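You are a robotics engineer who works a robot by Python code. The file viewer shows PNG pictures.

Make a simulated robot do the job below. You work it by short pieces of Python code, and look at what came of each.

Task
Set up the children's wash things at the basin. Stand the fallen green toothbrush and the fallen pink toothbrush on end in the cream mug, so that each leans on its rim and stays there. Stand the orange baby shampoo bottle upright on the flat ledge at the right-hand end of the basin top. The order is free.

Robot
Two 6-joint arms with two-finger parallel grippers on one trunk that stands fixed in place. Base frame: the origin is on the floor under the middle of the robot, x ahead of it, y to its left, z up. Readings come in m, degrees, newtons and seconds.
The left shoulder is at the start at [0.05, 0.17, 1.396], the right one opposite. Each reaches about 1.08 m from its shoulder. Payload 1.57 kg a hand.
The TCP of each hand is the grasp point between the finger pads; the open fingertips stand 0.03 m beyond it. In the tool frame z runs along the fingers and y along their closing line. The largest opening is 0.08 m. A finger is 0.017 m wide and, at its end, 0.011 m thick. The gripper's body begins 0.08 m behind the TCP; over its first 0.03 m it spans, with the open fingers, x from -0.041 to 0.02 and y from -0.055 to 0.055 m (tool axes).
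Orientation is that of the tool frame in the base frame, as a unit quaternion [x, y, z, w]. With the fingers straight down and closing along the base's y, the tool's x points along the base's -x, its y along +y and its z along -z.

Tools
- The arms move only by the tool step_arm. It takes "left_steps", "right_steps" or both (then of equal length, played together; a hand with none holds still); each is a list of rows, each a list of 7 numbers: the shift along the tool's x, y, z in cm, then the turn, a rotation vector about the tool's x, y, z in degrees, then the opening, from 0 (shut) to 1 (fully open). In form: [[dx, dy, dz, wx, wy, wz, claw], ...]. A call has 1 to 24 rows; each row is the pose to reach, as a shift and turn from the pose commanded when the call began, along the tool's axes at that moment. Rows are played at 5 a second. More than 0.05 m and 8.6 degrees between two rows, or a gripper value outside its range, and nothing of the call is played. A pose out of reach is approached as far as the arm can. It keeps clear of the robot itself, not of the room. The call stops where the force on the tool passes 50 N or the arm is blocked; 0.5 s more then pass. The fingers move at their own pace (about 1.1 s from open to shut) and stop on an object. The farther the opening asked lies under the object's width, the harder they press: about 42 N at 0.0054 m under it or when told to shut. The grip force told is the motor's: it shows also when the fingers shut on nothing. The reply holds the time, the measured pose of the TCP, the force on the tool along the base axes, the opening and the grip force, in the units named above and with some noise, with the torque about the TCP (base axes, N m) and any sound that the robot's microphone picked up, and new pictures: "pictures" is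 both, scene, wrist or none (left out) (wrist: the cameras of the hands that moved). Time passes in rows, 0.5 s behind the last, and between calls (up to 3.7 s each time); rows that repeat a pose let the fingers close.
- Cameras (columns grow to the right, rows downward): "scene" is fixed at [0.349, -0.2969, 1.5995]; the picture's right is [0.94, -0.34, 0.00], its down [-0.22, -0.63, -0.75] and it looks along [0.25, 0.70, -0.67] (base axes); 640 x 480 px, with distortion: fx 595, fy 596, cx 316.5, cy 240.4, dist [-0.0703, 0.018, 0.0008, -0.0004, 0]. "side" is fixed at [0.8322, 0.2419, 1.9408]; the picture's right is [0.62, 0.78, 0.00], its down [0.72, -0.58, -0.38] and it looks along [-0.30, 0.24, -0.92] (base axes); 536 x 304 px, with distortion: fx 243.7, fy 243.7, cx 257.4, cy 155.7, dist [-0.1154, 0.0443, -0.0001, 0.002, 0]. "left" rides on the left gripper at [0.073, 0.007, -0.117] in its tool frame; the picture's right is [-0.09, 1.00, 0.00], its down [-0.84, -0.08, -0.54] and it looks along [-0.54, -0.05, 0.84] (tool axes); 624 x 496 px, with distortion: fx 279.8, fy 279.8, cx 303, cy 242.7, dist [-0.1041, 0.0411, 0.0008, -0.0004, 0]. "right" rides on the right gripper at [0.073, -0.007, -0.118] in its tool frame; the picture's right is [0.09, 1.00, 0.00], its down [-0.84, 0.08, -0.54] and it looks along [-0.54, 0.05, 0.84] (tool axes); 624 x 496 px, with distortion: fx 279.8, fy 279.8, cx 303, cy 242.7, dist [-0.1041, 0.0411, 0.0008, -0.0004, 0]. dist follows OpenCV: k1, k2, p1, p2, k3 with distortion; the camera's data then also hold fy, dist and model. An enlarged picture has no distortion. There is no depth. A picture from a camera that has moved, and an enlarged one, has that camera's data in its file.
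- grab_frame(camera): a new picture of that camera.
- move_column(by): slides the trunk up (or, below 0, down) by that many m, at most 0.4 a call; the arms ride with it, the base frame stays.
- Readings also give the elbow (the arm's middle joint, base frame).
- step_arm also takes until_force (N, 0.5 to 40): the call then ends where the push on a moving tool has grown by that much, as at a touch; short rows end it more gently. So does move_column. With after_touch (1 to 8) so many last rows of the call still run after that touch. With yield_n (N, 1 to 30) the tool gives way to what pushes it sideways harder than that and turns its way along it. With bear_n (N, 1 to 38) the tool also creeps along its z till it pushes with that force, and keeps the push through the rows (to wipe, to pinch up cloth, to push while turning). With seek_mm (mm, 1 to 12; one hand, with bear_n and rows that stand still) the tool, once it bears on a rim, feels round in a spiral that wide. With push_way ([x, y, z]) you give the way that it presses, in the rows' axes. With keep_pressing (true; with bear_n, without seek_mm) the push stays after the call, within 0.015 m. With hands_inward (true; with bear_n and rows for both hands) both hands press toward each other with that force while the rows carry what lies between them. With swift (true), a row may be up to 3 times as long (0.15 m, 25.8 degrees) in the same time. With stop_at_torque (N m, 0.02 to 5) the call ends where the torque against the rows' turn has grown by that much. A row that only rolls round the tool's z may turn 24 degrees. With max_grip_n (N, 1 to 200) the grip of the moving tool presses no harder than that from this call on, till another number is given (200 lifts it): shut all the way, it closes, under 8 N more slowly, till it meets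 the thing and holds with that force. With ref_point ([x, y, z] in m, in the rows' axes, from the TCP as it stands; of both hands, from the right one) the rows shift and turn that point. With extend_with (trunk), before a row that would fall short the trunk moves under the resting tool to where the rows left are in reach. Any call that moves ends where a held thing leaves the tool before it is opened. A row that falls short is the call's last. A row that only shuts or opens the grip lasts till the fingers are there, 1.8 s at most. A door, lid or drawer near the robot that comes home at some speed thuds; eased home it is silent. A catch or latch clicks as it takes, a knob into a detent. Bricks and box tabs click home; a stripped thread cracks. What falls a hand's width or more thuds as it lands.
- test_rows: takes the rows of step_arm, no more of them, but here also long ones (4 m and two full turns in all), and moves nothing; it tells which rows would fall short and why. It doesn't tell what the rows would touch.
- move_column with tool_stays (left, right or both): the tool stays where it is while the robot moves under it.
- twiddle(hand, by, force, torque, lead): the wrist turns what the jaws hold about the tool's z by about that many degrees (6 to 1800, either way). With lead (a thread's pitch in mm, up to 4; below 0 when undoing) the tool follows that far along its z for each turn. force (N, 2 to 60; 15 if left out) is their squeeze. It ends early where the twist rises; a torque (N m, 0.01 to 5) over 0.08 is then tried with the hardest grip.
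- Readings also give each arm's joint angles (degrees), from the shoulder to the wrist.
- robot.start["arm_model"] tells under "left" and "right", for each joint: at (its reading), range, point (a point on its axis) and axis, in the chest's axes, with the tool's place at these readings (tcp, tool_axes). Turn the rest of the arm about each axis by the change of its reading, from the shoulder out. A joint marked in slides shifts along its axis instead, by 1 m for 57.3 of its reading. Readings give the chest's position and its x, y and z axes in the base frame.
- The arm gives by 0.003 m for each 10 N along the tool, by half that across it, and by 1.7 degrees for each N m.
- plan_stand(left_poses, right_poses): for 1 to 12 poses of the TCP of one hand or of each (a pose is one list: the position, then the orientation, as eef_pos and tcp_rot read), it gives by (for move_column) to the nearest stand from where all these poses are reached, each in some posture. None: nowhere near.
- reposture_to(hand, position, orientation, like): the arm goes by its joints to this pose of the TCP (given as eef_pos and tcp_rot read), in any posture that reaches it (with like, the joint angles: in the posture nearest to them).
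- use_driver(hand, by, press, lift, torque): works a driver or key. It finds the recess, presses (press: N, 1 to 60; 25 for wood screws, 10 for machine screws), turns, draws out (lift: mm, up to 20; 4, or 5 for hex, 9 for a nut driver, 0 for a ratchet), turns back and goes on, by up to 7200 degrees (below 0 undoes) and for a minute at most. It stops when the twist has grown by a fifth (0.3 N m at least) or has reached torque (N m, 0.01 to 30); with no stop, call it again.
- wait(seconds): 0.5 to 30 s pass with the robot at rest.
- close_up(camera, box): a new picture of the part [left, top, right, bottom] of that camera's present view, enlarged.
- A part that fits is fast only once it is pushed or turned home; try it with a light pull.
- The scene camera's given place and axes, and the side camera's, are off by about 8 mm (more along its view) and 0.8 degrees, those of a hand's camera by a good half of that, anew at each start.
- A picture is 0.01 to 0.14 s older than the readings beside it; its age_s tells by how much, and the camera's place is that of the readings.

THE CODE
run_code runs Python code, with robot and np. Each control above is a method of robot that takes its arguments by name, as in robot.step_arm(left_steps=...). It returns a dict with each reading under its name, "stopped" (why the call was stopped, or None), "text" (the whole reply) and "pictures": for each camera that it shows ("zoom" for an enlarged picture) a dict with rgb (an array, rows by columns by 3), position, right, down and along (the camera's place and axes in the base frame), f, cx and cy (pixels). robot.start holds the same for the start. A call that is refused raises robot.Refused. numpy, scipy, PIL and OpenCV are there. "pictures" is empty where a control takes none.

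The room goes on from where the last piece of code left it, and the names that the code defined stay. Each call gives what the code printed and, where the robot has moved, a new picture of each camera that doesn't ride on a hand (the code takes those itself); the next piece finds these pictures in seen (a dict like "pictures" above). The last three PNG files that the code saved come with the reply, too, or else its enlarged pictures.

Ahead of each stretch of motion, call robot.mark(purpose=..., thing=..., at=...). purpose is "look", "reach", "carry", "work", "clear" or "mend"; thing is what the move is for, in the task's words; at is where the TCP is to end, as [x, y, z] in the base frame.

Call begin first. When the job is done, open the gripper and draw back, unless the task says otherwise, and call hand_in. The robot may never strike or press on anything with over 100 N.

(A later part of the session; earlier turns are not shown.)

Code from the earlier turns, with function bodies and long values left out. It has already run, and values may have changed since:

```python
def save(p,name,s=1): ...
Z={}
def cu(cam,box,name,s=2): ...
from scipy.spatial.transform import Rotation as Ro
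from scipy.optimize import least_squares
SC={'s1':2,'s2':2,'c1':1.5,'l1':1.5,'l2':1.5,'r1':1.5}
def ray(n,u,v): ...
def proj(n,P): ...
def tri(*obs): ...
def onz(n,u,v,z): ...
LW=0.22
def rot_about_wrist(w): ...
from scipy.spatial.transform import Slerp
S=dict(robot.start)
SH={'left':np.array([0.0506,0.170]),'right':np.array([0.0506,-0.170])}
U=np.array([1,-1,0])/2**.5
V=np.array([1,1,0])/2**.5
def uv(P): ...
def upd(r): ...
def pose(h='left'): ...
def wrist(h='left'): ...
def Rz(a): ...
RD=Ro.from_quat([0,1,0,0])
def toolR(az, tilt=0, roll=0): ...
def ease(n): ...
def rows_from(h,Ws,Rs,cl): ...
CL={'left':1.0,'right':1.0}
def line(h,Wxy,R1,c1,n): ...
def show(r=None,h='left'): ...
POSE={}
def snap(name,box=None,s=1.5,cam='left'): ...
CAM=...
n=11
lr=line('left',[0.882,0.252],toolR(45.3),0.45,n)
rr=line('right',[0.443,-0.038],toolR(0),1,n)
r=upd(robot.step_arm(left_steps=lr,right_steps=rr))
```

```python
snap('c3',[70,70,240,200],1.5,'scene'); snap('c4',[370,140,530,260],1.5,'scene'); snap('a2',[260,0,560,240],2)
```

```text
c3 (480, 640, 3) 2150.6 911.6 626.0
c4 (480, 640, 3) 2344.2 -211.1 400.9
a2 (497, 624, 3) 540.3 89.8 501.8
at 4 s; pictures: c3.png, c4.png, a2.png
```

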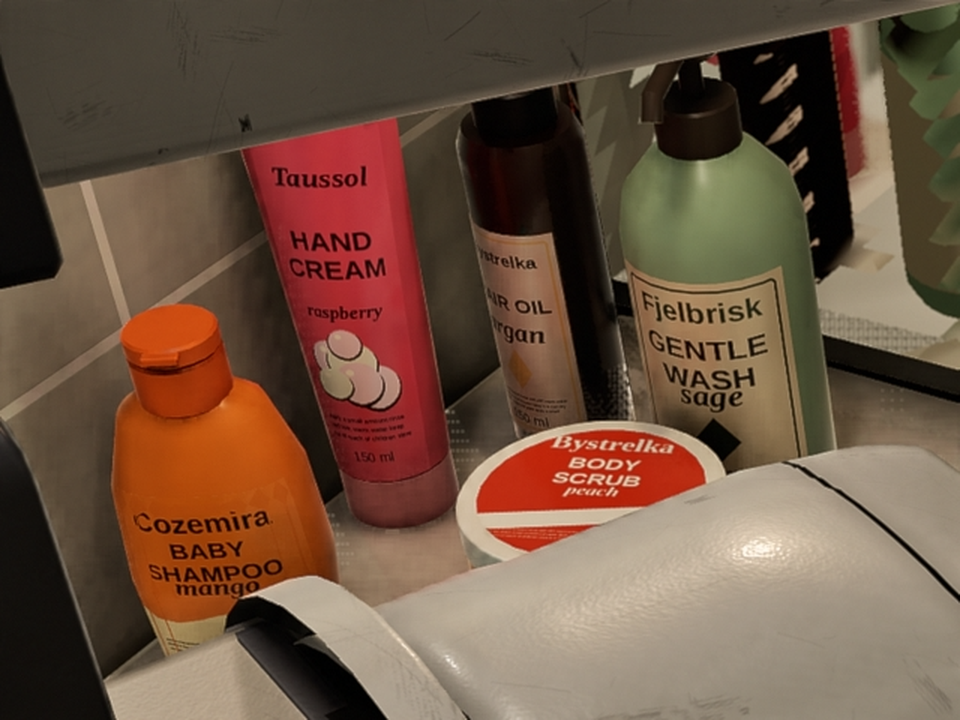

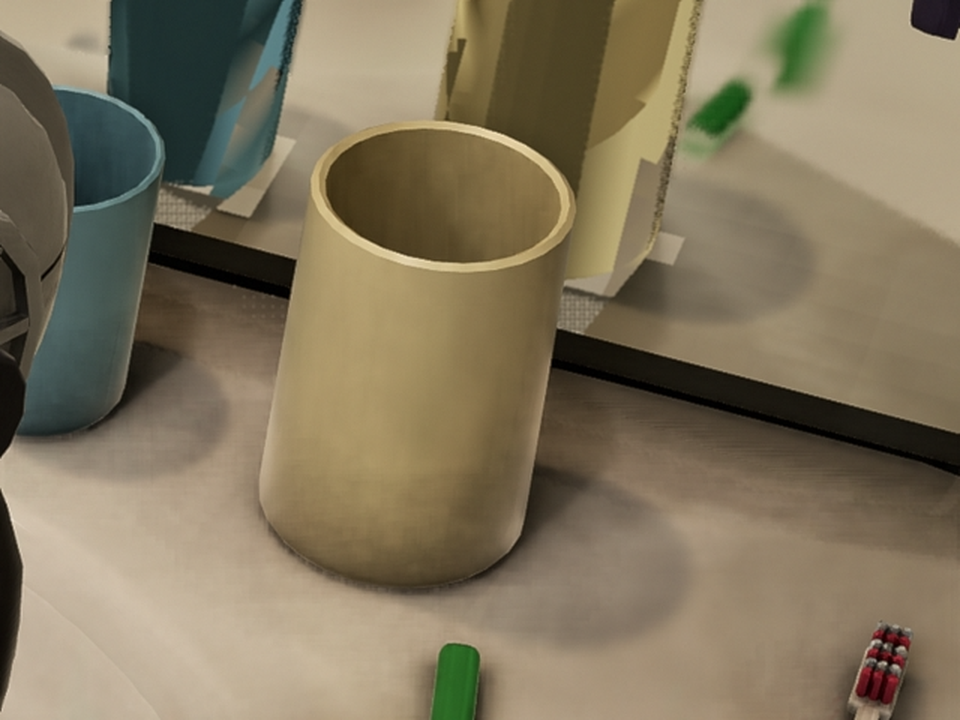

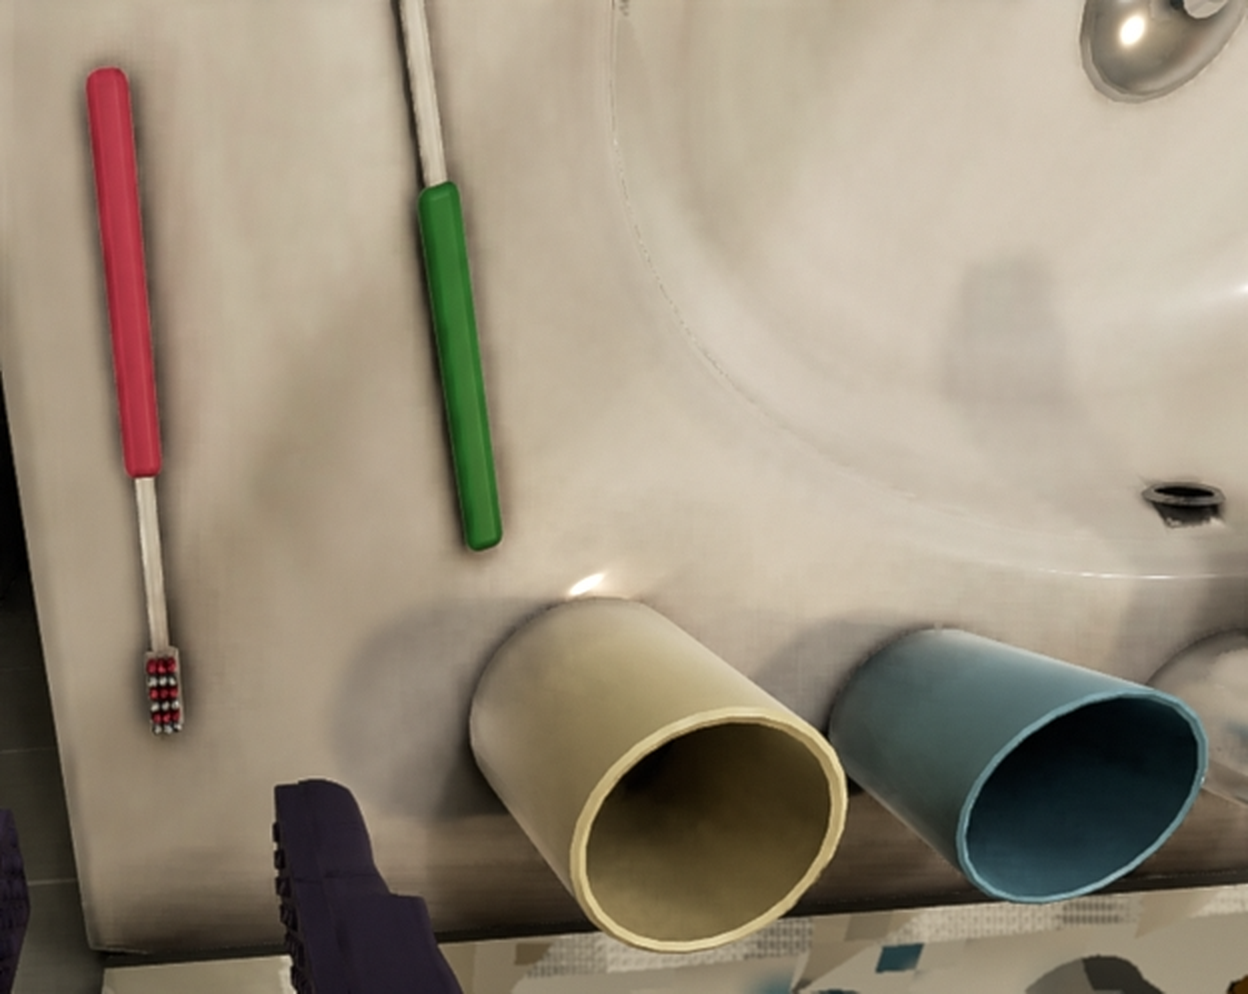

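```python
ray0=ray
CE={c:np.zeros(6) for c in ['left','right','scene','side']}
def B(n): p=Z[n]; return np.c_[p['right'],p['down'],p['along']]
_rc={}
def ray(n,u,v):
    if (n,u,v) not in _rc: _rc[(n,u,v)]=ray0(n,u,v)
    o,d=_rc[(n,u,v)]; e=CE[CAM[n]]; b=B(n)
    d=b@Ro.from_rotvec(e[3:]).apply(b.T@d)
    return o+b@e[:3],d/np.linalg.norm(d)
proj0=proj
def proj(n,P):
    e=CE[CAM[n]]; b=B(n); o=Z[n]['position']
    q=Ro.from_rotvec(e[3:]).inv().apply((np.atleast_2d(P)-o)@b-e[:3])
    return proj0(n,o+q@b.T)
pts={
'g_butt':[('l1',702,424),('r1',440,410),('c1',421,316),('s2',513,267),('a1',721,263)],
'g_neck':[('l1',458,268),('r1',304,267),('c1',409,423),('s2',369,281),('a2',437,186)],
'g_head':[('l1',305,171),('r1',223,182),('c1',402,487),('s2',288,289)],
'p_butt':[('l1',196,432),('r1',76,343),('c1',547,514),('a2',106,69)],
'p_neck':[('l1',406,613),('c1',582,399),('s2',450,435),('a1',408,198)],
'p_head':[('c1',603,341),('s2',534,446),('a1',423,357)],
'drain':[('s3',986,111),('scene',275,306)],
'cap':[('s1',437,168),('c3',170,329)],
}
rim={'l2':[(370,505),(776,340),(660,238),(490,611),(443,344),(690,523),(540,270),(400,583)],
'a2':[(571,865),(847,795),(750,706),(675,953),(620,765),(795,900)],
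'c4':[(310,185),(576,205),(430,121),(455,271),(350,243),(535,148)],
'r1':[(649,615),(876,532),(810,488),(705,658)],
's2':[(564,205),(678,198),(620,143),(620,258)]}
def BA(pts,rim,extra=None):
    keys=list(pts); cams=list(CE)
    x0=np.r_[np.concatenate([CE[c] for c in cams]),np.concatenate([tri(*pts[k])[0] for k in keys]),[0.8217,0.4058,1.006,0.037]]
    def f(x):
        res=[]
        for i,c in enumerate(cams):
            CE[c]=x[6*i:6*i+6]; k=0.55 if c in('left','right') else 1
            res+=list(CE[c]/(k*np.array([.004,.004,.007,.008,.008,.008])))
        for j,k in enumerate(keys):
            P=x[24+3*j:27+3*j]
            for o in pts[k]:
                O,d=ray(*o); res+=list(np.cross(P-O,d)/0.0008)
        c=x[-4:]
        for n,l in rim.items():
            for u,v in l: res.append((np.linalg.norm(onz(n,u,v,c[2])[:2]-c[:2])-c[3])/0.0012)
        if extra: res+=extra(dict(zip(keys,x[24:-4].reshape(-1,3))))
        return np.array(res)
    s=least_squares(f,x0,x_scale=0.001); f(s.x); sd=np.sqrt(np.diag(np.linalg.inv(s.jac.T@s.jac)))
    print('cost',s.cost)
    for c in cams: print(c,CE[c][:3]*1000,np.degrees(CE[c][3:]))
    P={k:s.x[24+3*j:27+3*j] for j,k in enumerate(keys)}
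    for j,k in enumerate(keys): print(k,P[k],uv(P[k]),sd[24+3*j:27+3*j],tri(*pts[k])[1]*1000)
    P['mug']=s.x[-4:]; print('mug',P['mug'],sd[-4:]); return P
P=BA(pts,rim)
p,R=POSE['a1']
for y in [-0.018,0.018]:
    for x in [0.0085,-0.0085]: print(x,y,proj('a1',p+R.apply([x,y,0.03])),proj0('a1',p+R.apply([x,y,0.03])))
```

```text
cost 14.741166390958123
left [2.4879 2.9668 6.0169] [-0.3425  0.0404  0.2388]
right [-0.3232  2.3376  2.5017] [-0.2716 -0.0362 -0.0692]
scene [-0.5301  2.5688 -0.9916] [-0.4244 -0.1123  0.1922]
side [ 0.8095  2.1475 -2.9381] [-0.0952  0.1952  0.2822]
g_butt [0.8138 0.334  0.8961] [0.3392 0.8116 0.8961] [0.0009 0.0009 0.0039] [0.6589 0.5432 0.0768 0.2317 0.3735]
g_neck [0.7576 0.249  0.8983] [0.3597 0.7118 0.8983] [0.0007 0.0008 0.0037] [0.1004 0.8258 0.5309 0.3278 0.2575]
g_head [0.727  0.2022 0.9031] [0.3711 0.657  0.9031] [0.0008 0.001  0.0037] [0.2554 0.5042 0.2719 0.1353]
p_butt [0.7986 0.1599 0.8967] [0.4516 0.6778 0.8967] [0.0009 0.0011 0.0037] [0.5385 0.2774 0.4892 0.255 ]
p_neck [0.8702 0.2316 0.8971] [0.4515 0.7791 0.8971] [0.0011 0.0009 0.0039] [0.1813 0.4533 0.506  0.7534]
p_head [0.9105 0.2708 0.8985] [0.4524 0.8353 0.8985] [0.0014 0.001  0.0041] [0.1623 0.1569 0.2249]
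drain [0.5225 0.4253 0.7622] [0.0687 0.6702 0.7622] [0.0018 0.002  0.0053] [0.4706 0.4706]
cap [0.2853 0.7134 1.0299] [-0.3027  0.7062  1.0299] [0.0034 0.0044 0.0048] [0.2448 0.2448]
mug [0.8287 0.4041 1.0082 0.0371] [0.001  0.0011 0.0033 0.0003]
0.0085 -0.018 [302.2672 508.3375] [324.635  538.9267]
-0.0085 -0.018 [320.4347 605.4572] [340.522  631.0723]
0.0085 0.018 [537.408  486.4285] [550.7709 519.1123]
-0.0085 0.018 [542.0898 585.9196] [554.2681 613.3655]
at 4 s; pictures: none, as the robot has not moved
```

```python
robot.mark(purpose='reach',thing='pink toothbrush',at=[0.893,0.255,0.925])
r=upd(robot.move_column(by=-0.205)); print(r['text'])
snap('b0'); snap('b1',[220,100,390,260])
snap('c5',[460,200,580,330],1.5,'scene')
```

```text
time_s: 6.6
left_eef_pos: [0.8808, 0.2531, 0.9702]
left_tcp_rot: [-0.386, 0.922, -0.004, -0.001]
left_wrist_force: [-0.6, 0.1, 0.3]
left_torque: [-0.01, 0.0, -0.02]
left_width: 0.0363
left_grip_force: 0.0
left_joint angles: [5.7, 0.0, 11.6, 13.2, 0.3, -89.9, 39.7]
left_elbow: [0.7805, 0.2414, 1.1906]
right_eef_pos: [0.4428, -0.0374, 0.9699]
right_tcp_rot: [0.0, 1.0, 0.0, -0.001]
right_wrist_force: [-0.1, -0.2, 0.0]
right_torque: [-0.01, -0.01, 0.01]
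right_width: 0.08
right_grip_force: 0.0
right_joint angles: [-18.7, 0.0, 0.1, 0.7, 0.0, -90.1, 18.7]
right_elbow: [0.3475, -0.0706, 1.1887]
trunk travel left (down, up): [-0.696, 0.274]
chest position: [0.0011, 0.0017, 1.1898]
chest axes: [[1.0, 0.0, -0.0005], [0.0, 1.0, -0.0003], [0.0005, 0.0003, 1.0]]
b1 (497, 624, 3) 840.0 305.5 444.2
c5 (480, 640, 3) 2168.5 -430.5 149.3
at 7 s; pictures: scene, side, b0.png, b1.png, c5.png
```

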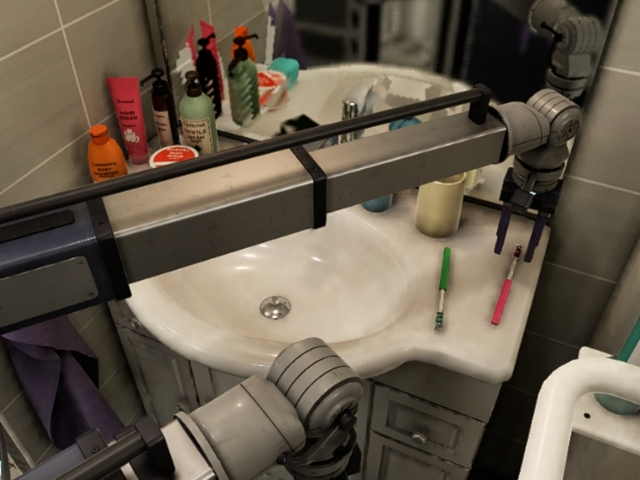

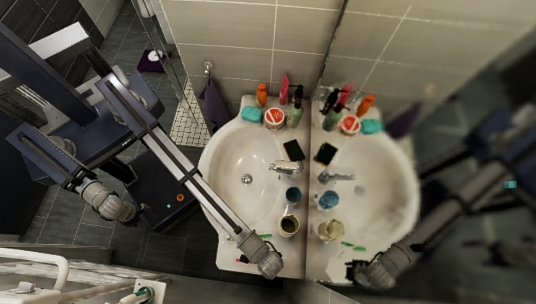

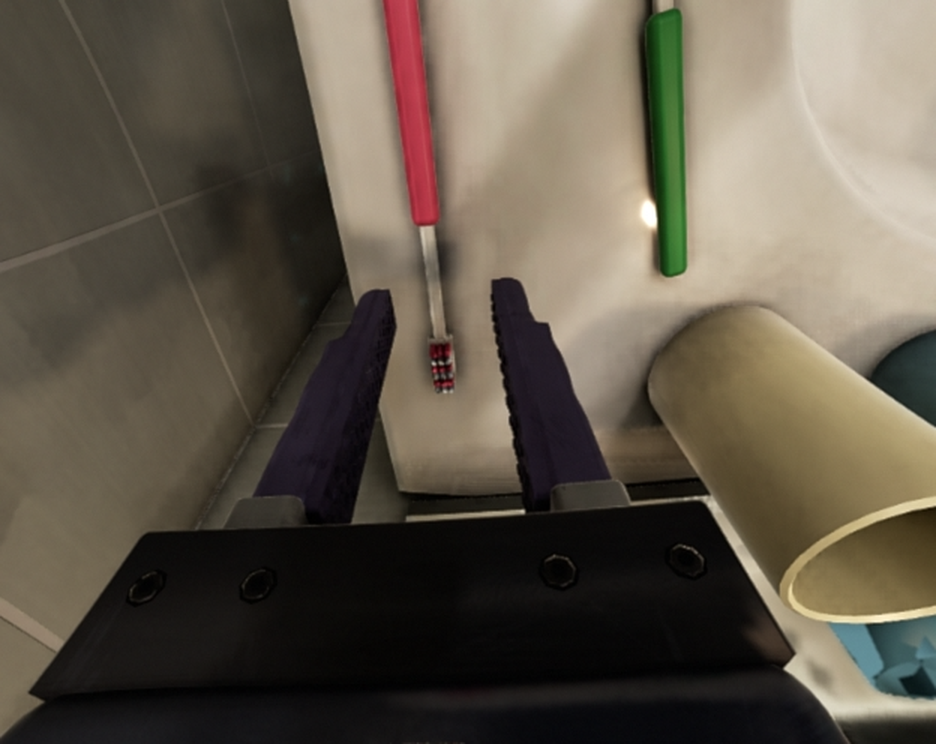

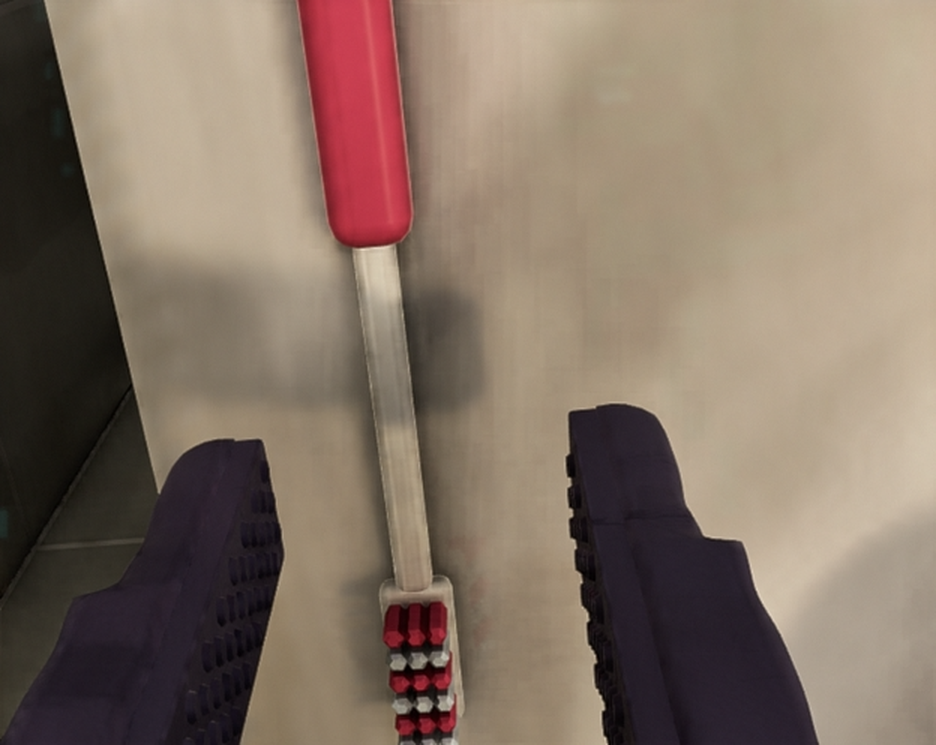

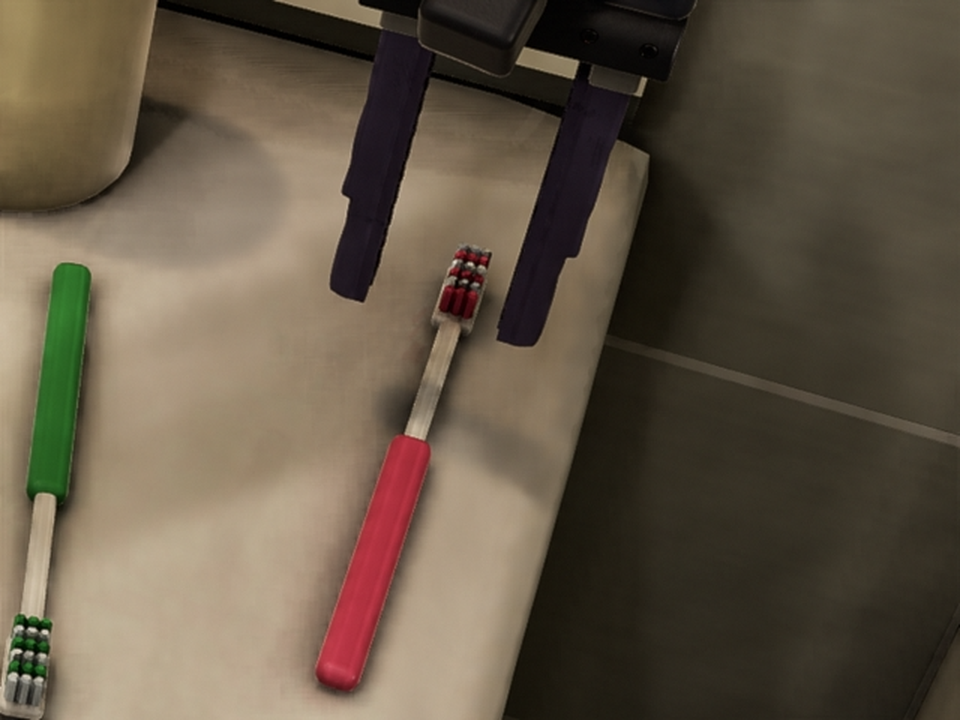

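```python
pts['p_neck']+=[('b1',375,246)];pts['p_head']+=[('b1',415,586)]
pts['g_butt']+=[('b0',674,275)];pts['g_neck']+=[('b0',664,13)]
pts['f+']=[('b1',569,411),('c5',365,302)];pts['f-']=[('b1',262,440),('c5',498,340)]
rim['b0']=[(780,587),(850,521),(930,499),(860,620),(930,617),(800,610)]
pb,Rb=POSE['b1']
def extra(P):
    res=[]
    for k,y in(('f+',0.0187),('f-',-0.0187)):
        res+=list((Rb.inv().apply(P[k]-pb)-[0.0075,y,0.03])/[0.001,0.0006,0.001])
    return res
P=BA(pts,rim,extra)
print([Rb.inv().apply(P[k]-pb) for k in['f+','f-','p_neck','p_head','p_butt']])
zz=P['p_neck'][2]
print('neck w',np.linalg.norm(onz('b1',372,400,zz)-onz('b1',413,397,zz)),'handle w',np.linalg.norm(onz('b1',318,150,zz)-onz('b1',407,143,zz)))
snap('b2',[400,0,500,200],1.5)
```

```text
cost 29.35693419108446
left [3.1461 5.2613 4.1782] [-0.2     0.2509  0.2721]
right [1.4807 3.6843 0.7537] [-0.3784  0.1659  0.0266]
scene [0.716  1.3847 6.2549] [-0.1742 -0.0933  0.1243]
side [0.2324 3.1687 2.4227] [-0.0499  0.1911  0.1875]
g_butt [0.8124 0.3339 0.905 ] [0.3383 0.8105 0.905 ] [0.0006 0.0008 0.0017] [0.6584 0.3864 0.2022 0.2763 0.6406 0.5069]
g_neck [0.7572 0.2501 0.9062] [0.3586 0.7123 0.9062] [0.0006 0.0006 0.0016] [0.1559 0.84   0.6069 0.1927 0.3622 0.2685]
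g_head [0.727  0.2038 0.9109] [0.3699 0.6581 0.9109] [0.0007 0.0007 0.0018] [0.3376 0.4517 0.3111 0.2205]
p_butt [0.7977 0.1621 0.9046] [0.4494 0.6787 0.9046] [0.0008 0.0007 0.0018] [0.6381 0.3644 0.3384 0.304 ]
p_neck [0.8684 0.2332 0.9054] [0.4492 0.7789 0.9054] [0.0007 0.0007 0.0018] [0.3036 0.5612 0.7537 0.6473 0.9483]
p_head [0.9077 0.2717 0.907 ] [0.4498 0.834  0.907 ] [0.0008 0.0008 0.0018] [0.351  0.3085 0.3246 0.5326]
drain [0.525  0.4237 0.7732] [0.0716 0.6708 0.7732] [0.0014 0.0019 0.0032] [0.4557 0.4557]
cap [0.2903 0.7075 1.037 ] [-0.295   0.7055  1.037 ] [0.0026 0.0038 0.0038] [0.2226 0.2226]
f+ [0.8618 0.2602 0.94  ] [0.4254 0.7934 0.94  ] [0.0006 0.0006 0.0009] [0.214 0.214]
f- [0.8887 0.2337 0.9401] [0.4632 0.7937 0.9401] [0.0007 0.0006 0.0009] [0.4185 0.4185]
mug [0.827  0.4026 1.0158 0.0367] [0.0006 0.0007 0.0013 0.0002]
[array([0.0081, 0.0187, 0.0302]), array([ 0.0081, -0.019 ,  0.0303]), array([ 0.0226, -0.0047,  0.065 ]), array([-0.0324, -0.0057,  0.0631]), array([ 0.1228, -0.0042,  0.0662])]
neck w 0.006179426682141336 handle w 0.012051915027280875
b2 (497, 624, 3) 639.8 -42.3 595.8
at 7 s; pictures: b2.png
```

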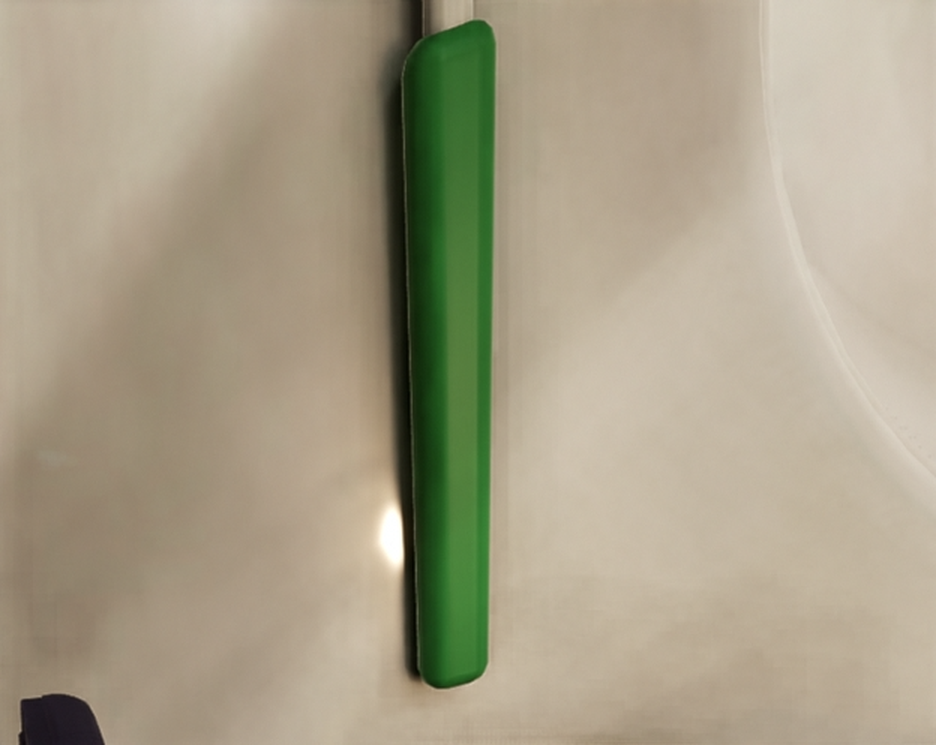

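```python
base={'c4':[(300,560),(345,579),(400,588),(450,583),(500,560)],'l2':[(119,370),(135,285),(180,220),(240,172),(300,152)],'a2':[(470,720),(485,665),(520,625),(570,600)],'b0':[(648,385),(665,345),(700,316)],'r1':[(474,470),(495,420),(545,380)]}
c=P['mug']
s=least_squares(lambda x:[np.linalg.norm(onz(n,u,v,x[0])[:2]-c[:2])-x[1] for n,l in base.items() for u,v in l],[0.9,0.038]); print(s.x,s.fun*1000)
inner=[('c4',327,190),('c4',560,205),('a2',587,860),('a2',830,795),('l2',390,500),('l2',755,340)]
print([np.linalg.norm(onz(n,u,v,c[2])[:2]-c[:2]) for n,u,v in inner])
snap('s5',[272,208,308,244],2,'side')
```

```text
[0.9013 0.039 ] [ 1.4566  0.3841 -0.1645 -0.5013 -0.0918 -0.6501 -0.8894 -0.8905  0.0024  0.2896  0.4083  0.8198  0.5399  0.1305 -0.1313 -1.1277 -0.7046  0.0213  0.4276
  0.6711]
[np.float64(0.03280787339497085), np.float64(0.032216907136021766), np.float64(0.03298201228095922), np.float64(0.03174167738688209), np.float64(0.03298497291391127), np.float64(0.033423906261949056)]
s5 (306, 536, 3) 1998.6 -3.0 -431.4
at 7 s; pictures: s5.png
```

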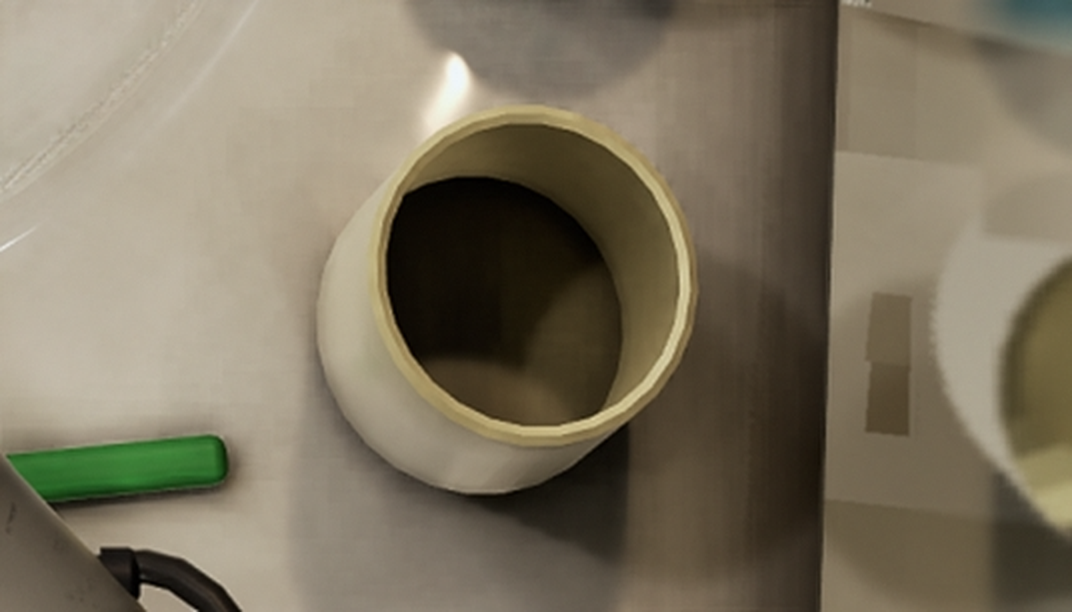

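```python
dp=P['p_head']-P['p_butt']; dp[2]=0; dp/=np.linalg.norm(dp)
G=P['p_butt']+dp*0.142; az=np.degrees(np.arctan2(dp[1],dp[0])); print(G,az)
robot.mark(purpose='reach',thing='pink toothbrush',at=[float(G[0]),float(G[1]),0.931])
r=upd(robot.step_arm(left_steps=line('left',G[:2],toolR(az),0.3,3))); CL['left']=0.3; show(r)
r=upd(robot.move_column(by=float(0.9305-pose()[0][2]),until_force=3)); show(r); print(r['text'])
snap('d1',[250,130,350,230]); snap('c6',[485,235,545,295],1.5,'scene')
```

```text
[0.8983 0.2623 0.9046] 44.86897223794888
stopped: None {}
  left eef_pos [0.898, 0.2609, 0.9699]
  left tcp_rot [-0.381, 0.925, 0.002, 0.002]
  left wrist_force [0.4, 0.1, 0.3]
  left torque [0.01, 0.0, 0.01]
  left width 0.0243
  left grip_force 0.0
  left joint angles [6.0, 0.0, 12.3, 13.6, -0.3, -89.8, 38.9]
  t 7.5 chest [0.0012, 0.0017, 1.1898] wrist [0.8975 0.2598 1.1899]
stopped: None {}
  left eef_pos [0.8991, 0.2614, 0.9303]
  left tcp_rot [-0.382, 0.924, 0.002, 0.003]
  left wrist_force [0.5, -0.8, -0.6]
  left torque [-0.03, -0.02, -0.01]
  left width 0.0243
  left grip_force 0.2
  left joint angles [6.0, 0.0, 12.3, 13.6, -0.4, -89.7, 38.8]
  t 10.6 chest [0.0012, -0.0006, 1.1512] wrist [0.8982 0.2601 1.1503]
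time_s: 10.6
left_eef_pos: [0.8991, 0.2614, 0.9303]
left_tcp_rot: [-0.382, 0.924, 0.002, 0.003]
left_wrist_force: [0.5, -0.8, -0.6]
left_torque: [-0.03, -0.02, -0.01]
left_width: 0.0243
left_grip_force: 0.2
left_joint angles: [6.0, 0.0, 12.3, 13.6, -0.4, -89.7, 38.8]
left_elbow: [0.7965, 0.2501, 1.1476]
right_eef_pos: [0.442, -0.0368, 0.9302]
right_tcp_rot: [0.0, 1.0, 0.0, -0.001]
right_wrist_force: [0.1, 0.2, 0.6]
right_torque: [-0.01, 0.05, 0.03]
right_width: 0.08
right_grip_force: 0.1
right_joint angles: [-18.6, 0.0, 0.1, 0.7, 0.0, -90.1, 18.7]
right_elbow: [0.3459, -0.0695, 1.1514]
trunk travel left (down, up): [-0.656, 0.314]
chest position: [0.0012, -0.0006, 1.1512]
chest axes: [[1.0, 0.0, -0.0005], [0.0, 1.0, -0.0003], [0.0005, 0.0003, 1.0]]
d1 (497, 624, 3) 1357.1 326.6 558.1
c6 (480, 640, 3) 4710.3 -1265.8 43.9
at 11 s; pictures: scene, side, d1.png, c6.png
```

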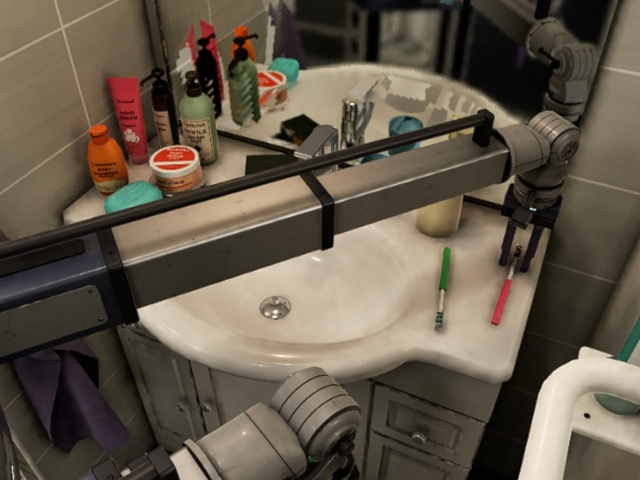

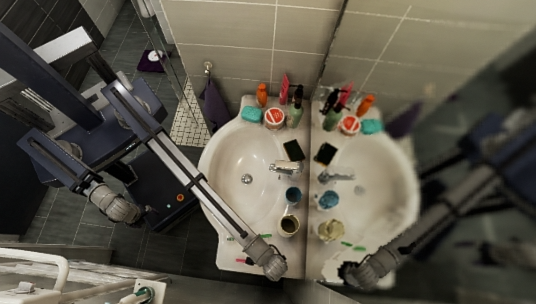

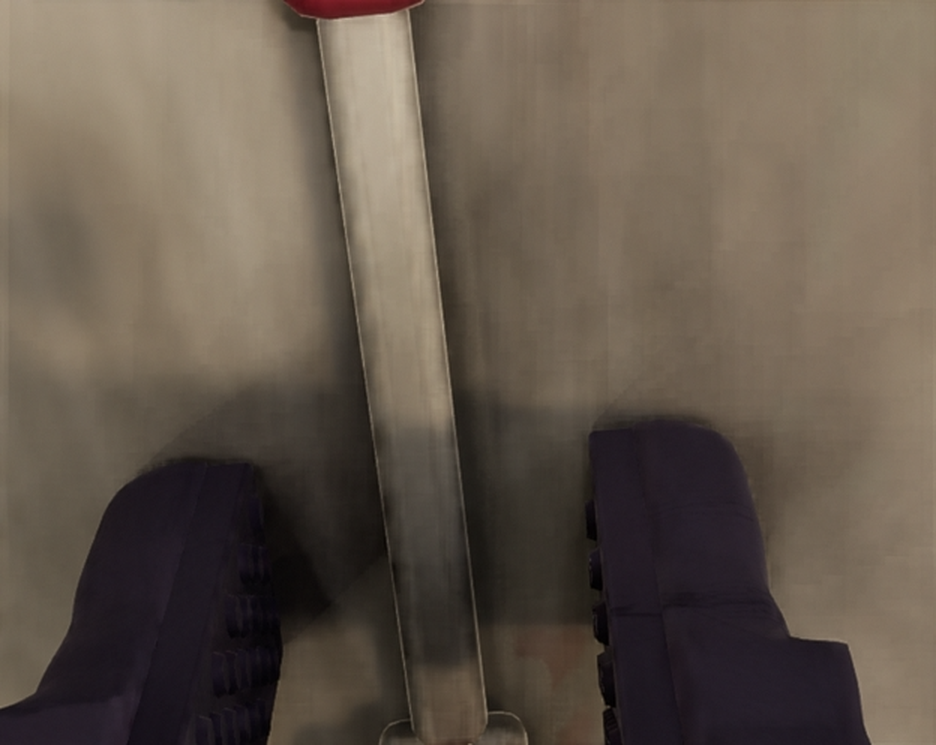

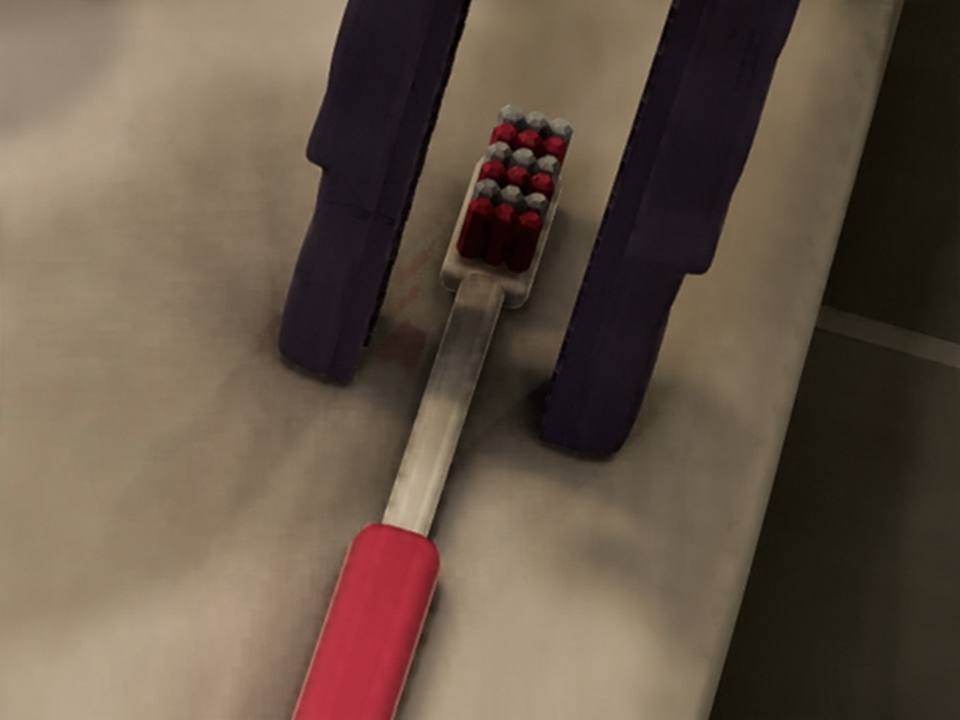

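```python
snap('c7',[50,100,190,230],1.5,'scene')
r=upd(robot.step_arm(left_steps=[[0,0,0,0,0,0,0]])); CL['left']=0; show(r)
if 0.002<S['left_width']<0.009:
    robot.mark(purpose='carry',thing='pink toothbrush',at=[0.824,0.376,1.046])
    r=upd(robot.move_column(by=0.095)); show(r)
snap('e0'); snap('c8',[450,150,570,300],1.5,'scene')
```

```text
c7 (480, 640, 3) 2157.4 1041.6 517.7
stopped: None {}
  left eef_pos [0.8973, 0.2619, 0.9305]
  left tcp_rot [-0.382, 0.924, 0.002, 0.003]
  left wrist_force [1.0, 0.1, 0.3]
  left torque [0.01, 0.0, -0.01]
  left width 0.0046
  left grip_force 42.1
  left joint angles [6.0, 0.0, 12.3, 13.6, -0.4, -89.8, 38.9]
  t 11.4 chest [0.0013, -0.0005, 1.1512] wrist [0.8964 0.2606 1.1505]
stopped: None {}
  left eef_pos [0.8989, 0.2608, 1.0252]
  left tcp_rot [-0.382, 0.924, 0.003, 0.003]
  left wrist_force [-0.3, -0.7, 0.1]
  left torque [0.0, -0.02, 0.01]
  left width 0.0046
  left grip_force 42.0
  left joint angles [6.0, 0.0, 12.3, 13.6, -0.4, -89.8, 38.9]
  t 13.1 chest [0.0012, 0.0008, 1.2472] wrist [0.8982 0.2591 1.2452]
c8 (480, 640, 3) 1880.0 -298.4 289.7
at 13 s; pictures: scene, side, c7.png, e0.png, c8.png
```

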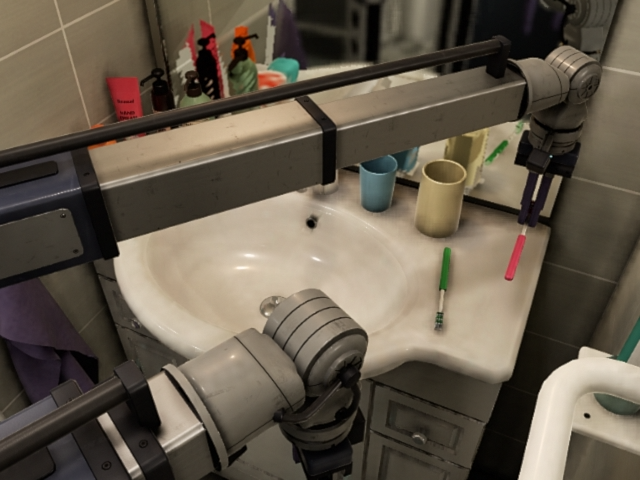

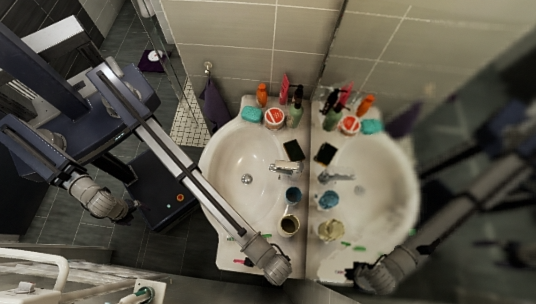

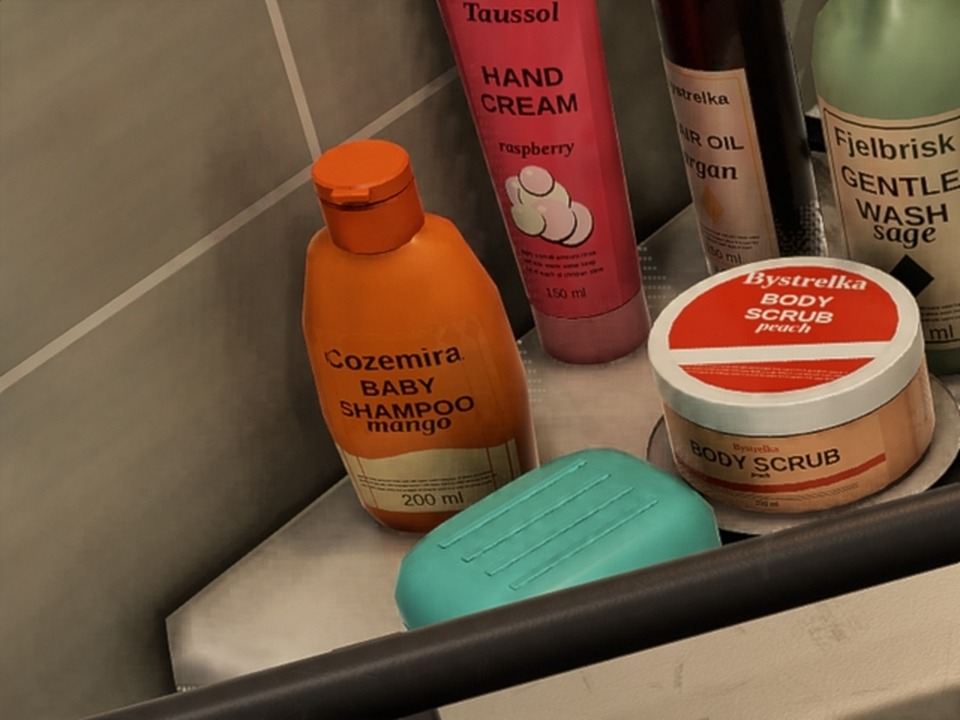

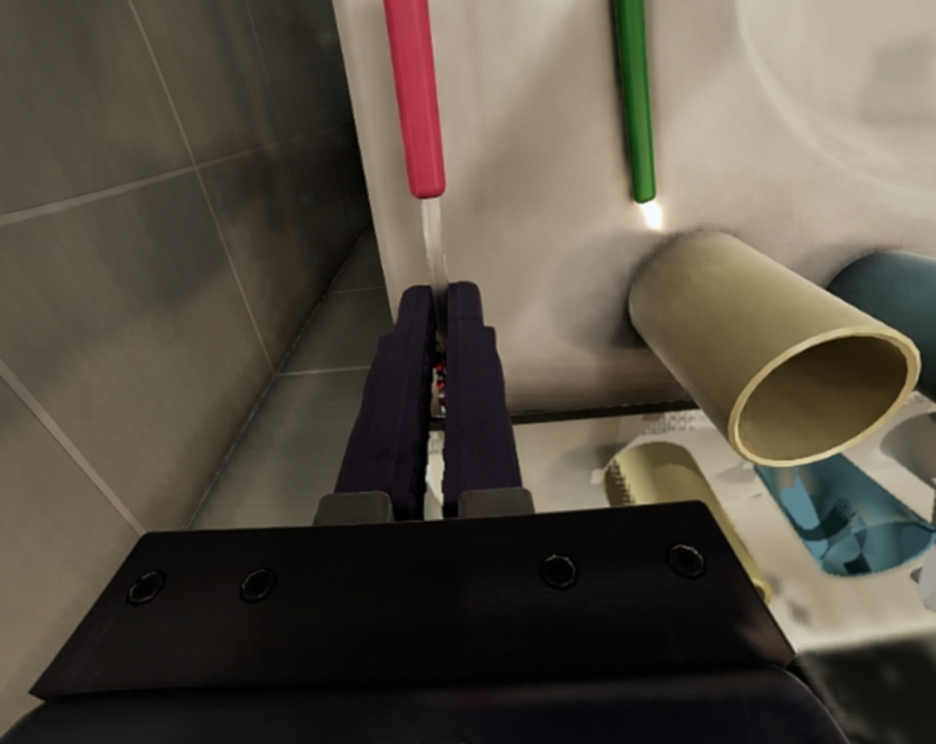

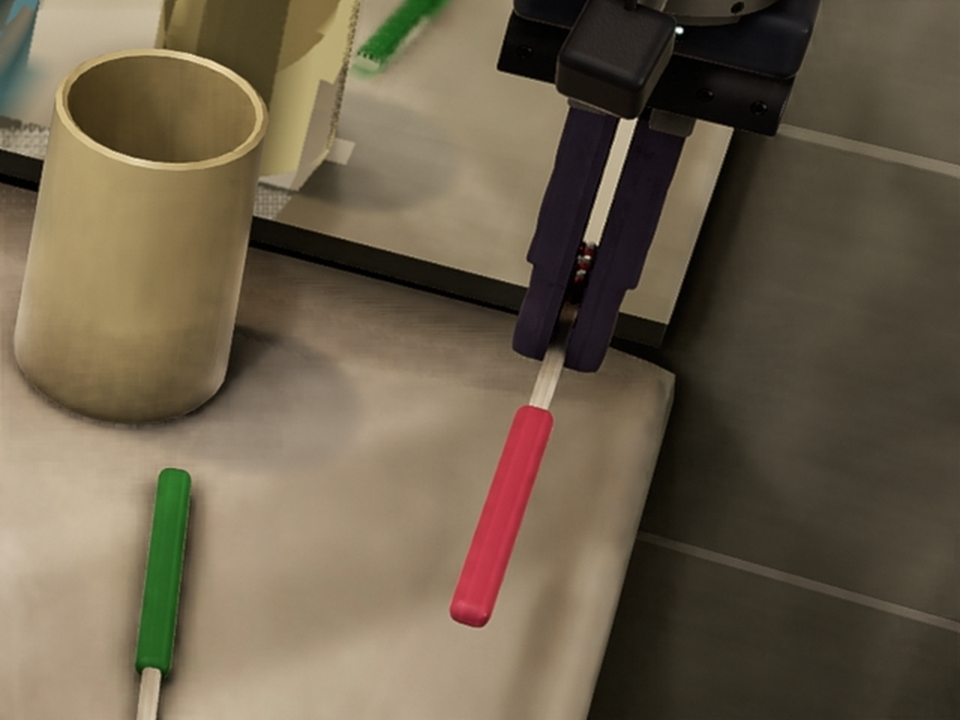

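```python
p,R=pose()
def intool(Pw,pr=None):
    p,R=pr or pose(); return R.inv().apply(Pw-p)
nk=tri(('e0',429,197),('c8',538,408)); print('neck',intool(nk[0]),nk[1])
o,d=ray('c8',469,621); t=np.linspace(0.7,1.1,4001); Q=o+t[:,None]*d; e=np.abs(np.linalg.norm(Q-nk[0],axis=1)-0.1003); i=np.argmin(e+ (t>np.linalg.norm(nk[0]-o)))
print('butt',intool(Q[i]))
MUG=P['mug'][:3].copy(); ZL=0.9
def brushR(lean,alpha,taz):
    l,a,t=np.radians([lean,alpha,taz]); x=-np.array([np.sin(l)*np.cos(a),np.sin(l)*np.sin(a),np.cos(l)])
    z=np.array([np.cos(t),np.sin(t),0.]); z[2]=-(z@x)/x[2]; z/=np.linalg.norm(z)
    return Ro.from_matrix(np.c_[x,np.cross(z,x),z])
def joints(W,R):
    d=W[:2]-SH['left']; psi=np.degrees(np.arctan2(d[1],d[0])); M=(Rz(-psi)*R).as_matrix(); z=M[:,2]
    pitch=-np.degrees(np.arccos(z[0])); roll=np.degrees(np.arctan2(-z[1],-z[2]))
    R5=Ro.from_euler('x',-roll,degrees=True)*Ro.from_euler('y',-(pitch+90),degrees=True)*RD
    r2=-(R5.inv()*Ro.from_matrix(M)).as_rotvec(degrees=True)[2]
    return np.array([psi,np.linalg.norm(d),roll,pitch,r2])
def fk(q,z):
    R=Rz(q[0])*Ro.from_euler('x',-q[2],degrees=True)*Ro.from_euler('y',-(q[3]+90),degrees=True)*RD*Rz(-q[4])
    return np.r_[SH['left']+q[1]*np.array([np.cos(np.radians(q[0])),np.sin(np.radians(q[0]))]),z],R
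print(joints(wrist(),R))
BUTT=np.array([0.142,0,0.0255])
al=-32; Rp=brushR(21,al,12); ea=Rz(al).apply([1,0,0]); er=Rz(al).apply([0,-1,0])
bt=MUG-0.020*ea+0.007*er; bt[2]=0.907
Wp=bt-Rp.apply(BUTT+[0,0,LW]); print('Wp',Wp,joints(Wp,Rp),'tcp',Wp+Rp.apply([0,0,LW]))
def cyl(Q,c,r,ztop):
    dr=np.linalg.norm(Q[:,:2]-c[:2],axis=1)-r; dz=Q[:,2]-ztop
    return np.where((dr<0)&(dz<0),np.maximum(dr,dz),np.hypot(np.maximum(dr,0),np.maximum(dz,0))).min()
HAND=np.array([[x,y,z] for x in(-.041,.02) for y in(-.055,0,.055) for z in(-.08,-.12)]+[[x,y,z] for x in(.055,.098) for y in(-.015,.03) for z in(-.10,-.145)]+[[x,y,z] for x in(-.01,.01) for y in(-.02,.02) for z in(0.03,0,-.04)])
BR=np.array([[x,0,0.0255] for x in np.linspace(-0.045,0.142,12)])
def path(W1,R1,n,lag=0.0,bow=(0,0,0)):
    W0=wrist(); R0_=pose()[1]; s=ease(n); W1=np.r_[W1[:2],W0[2]]; sl=Slerp([0,1],Ro.concatenate([R0_,R1]))
    return [W0+(W1-W0)*t+4*t*(1-t)*np.array(bow) for t in s],[sl(float(np.clip(t+lag*t*(1-t),0,1))) for t in s]
Ws,Rs=path(Wp,Rp,17,0.0,(-0.015,-0.025,0))
for W,R in zip(Ws,Rs):
    Qb=W+R.apply(BR+[0,0,LW]); Qh=W+R.apply(HAND+[0,0,LW])
    print(Qb[-1],'mug %.3f %.3f'%(cyl(Qb,MUG,.04,MUG[2]),cyl(Qh,MUG,.04,MUG[2])),'vmax %.3f umax %.3f'%(max((Qb@V).max(),(Qh@V).max()),max((Qb@U).max(),(Qh@U).max())),joints(W,R))
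rows=rows_from('left',Ws,Rs,[0]*len(Ws)); print(robot.test_rows(left_steps=rows)['text'])
```

```text
neck [0.0408 0.001  0.022 ] [0.0002 0.0002]
butt [0.1411 0.0008 0.0247]
[  5.9994   0.8523  -0.4272 -89.7677  38.9238]
Wp [0.618  0.3311 1.1049] [ 15.8461   0.5898  13.6538 -15.897  -28.5903] tcp [0.8254 0.3751 1.0464]
[0.7955 0.1657 0.9948] mug 0.108 0.093 vmax 0.867 umax 0.503 [  6.0132   0.8451  -1.2053 -88.3625  38.0766]
[0.7913 0.1738 0.9892] mug 0.104 0.087 vmax 0.869 umax 0.498 [  6.0475   0.8338  -2.4037 -86.0969  36.7505]
[0.7865 0.185  0.9823] mug 0.098 0.080 vmax 0.872 umax 0.491 [  6.1189   0.8187  -3.9437 -82.9846  34.9982]
[0.7818 0.1993 0.9752] mug 0.090 0.071 vmax 0.875 umax 0.482 [  6.2494   0.8005  -5.7209 -79.0621  32.8834]
[0.778  0.2165 0.9687] mug 0.082 0.062 vmax 0.880 umax 0.471 [  6.4641   0.7798  -7.6131 -74.393   30.4673]
[0.7757 0.2361 0.9639] mug 0.072 0.052 vmax 0.884 umax 0.460 [  6.7895   0.7574  -9.4858 -69.0691  27.7967]
[0.7753 0.2573 0.9617] mug 0.062 0.041 vmax 0.888 umax 0.447 [  7.2489   0.7342 -11.1949 -63.2112  24.8937]
[0.7767 0.2795 0.9627] mug 0.051 0.036 vmax 0.891 umax 0.434 [  7.8588   0.711  -12.5846 -56.9678  21.7477]
[0.7798 0.3016 0.9672] mug 0.039 0.041 vmax 0.893 umax 0.420 [  8.624    0.6886 -13.4824 -50.5132  18.3081]
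[0.784  0.3229 0.9749] mug 0.028 0.056 vmax 0.894 umax 0.406 [  9.5338   0.6677 -13.6917 -44.0453  14.4777]
[0.7887 0.3425 0.9854] mug 0.018 0.074 vmax 0.893 umax 0.392 [ 10.5591   0.6488 -12.9864 -37.7822  10.1083]
[0.7934 0.36   0.9975] mug 0.009 0.094 vmax 0.890 umax 0.379 [ 11.6527   0.6324 -11.1166 -31.9561   5.0078]
[0.7976 0.3749 1.0103] mug 0.000 0.109 vmax 0.890 umax 0.372 [ 12.7527   0.6186  -7.8515 -26.8017  -1.0159]
[0.801  0.387  1.0226] mug 0.007 0.122 vmax 0.889 umax 0.365 [ 13.7883   0.6076  -3.1094 -22.5317  -8.0227]
[0.8036 0.3964 1.0334] mug 0.018 0.133 vmax 0.888 umax 0.360 [ 14.6884   0.5992   2.7897 -19.2946 -15.6849]
[0.8053 0.4031 1.0418] mug 0.026 0.135 vmax 0.887 umax 0.356 [ 15.3902   0.5934   8.8749 -17.1193 -23.0348]
[0.8063 0.4072 1.0473] mug 0.031 0.137 vmax 0.886 umax 0.353 [ 15.8461   0.5898  13.6538 -15.897  -28.5903]
every row is in reach
at 13 s; pictures: scene, side
```

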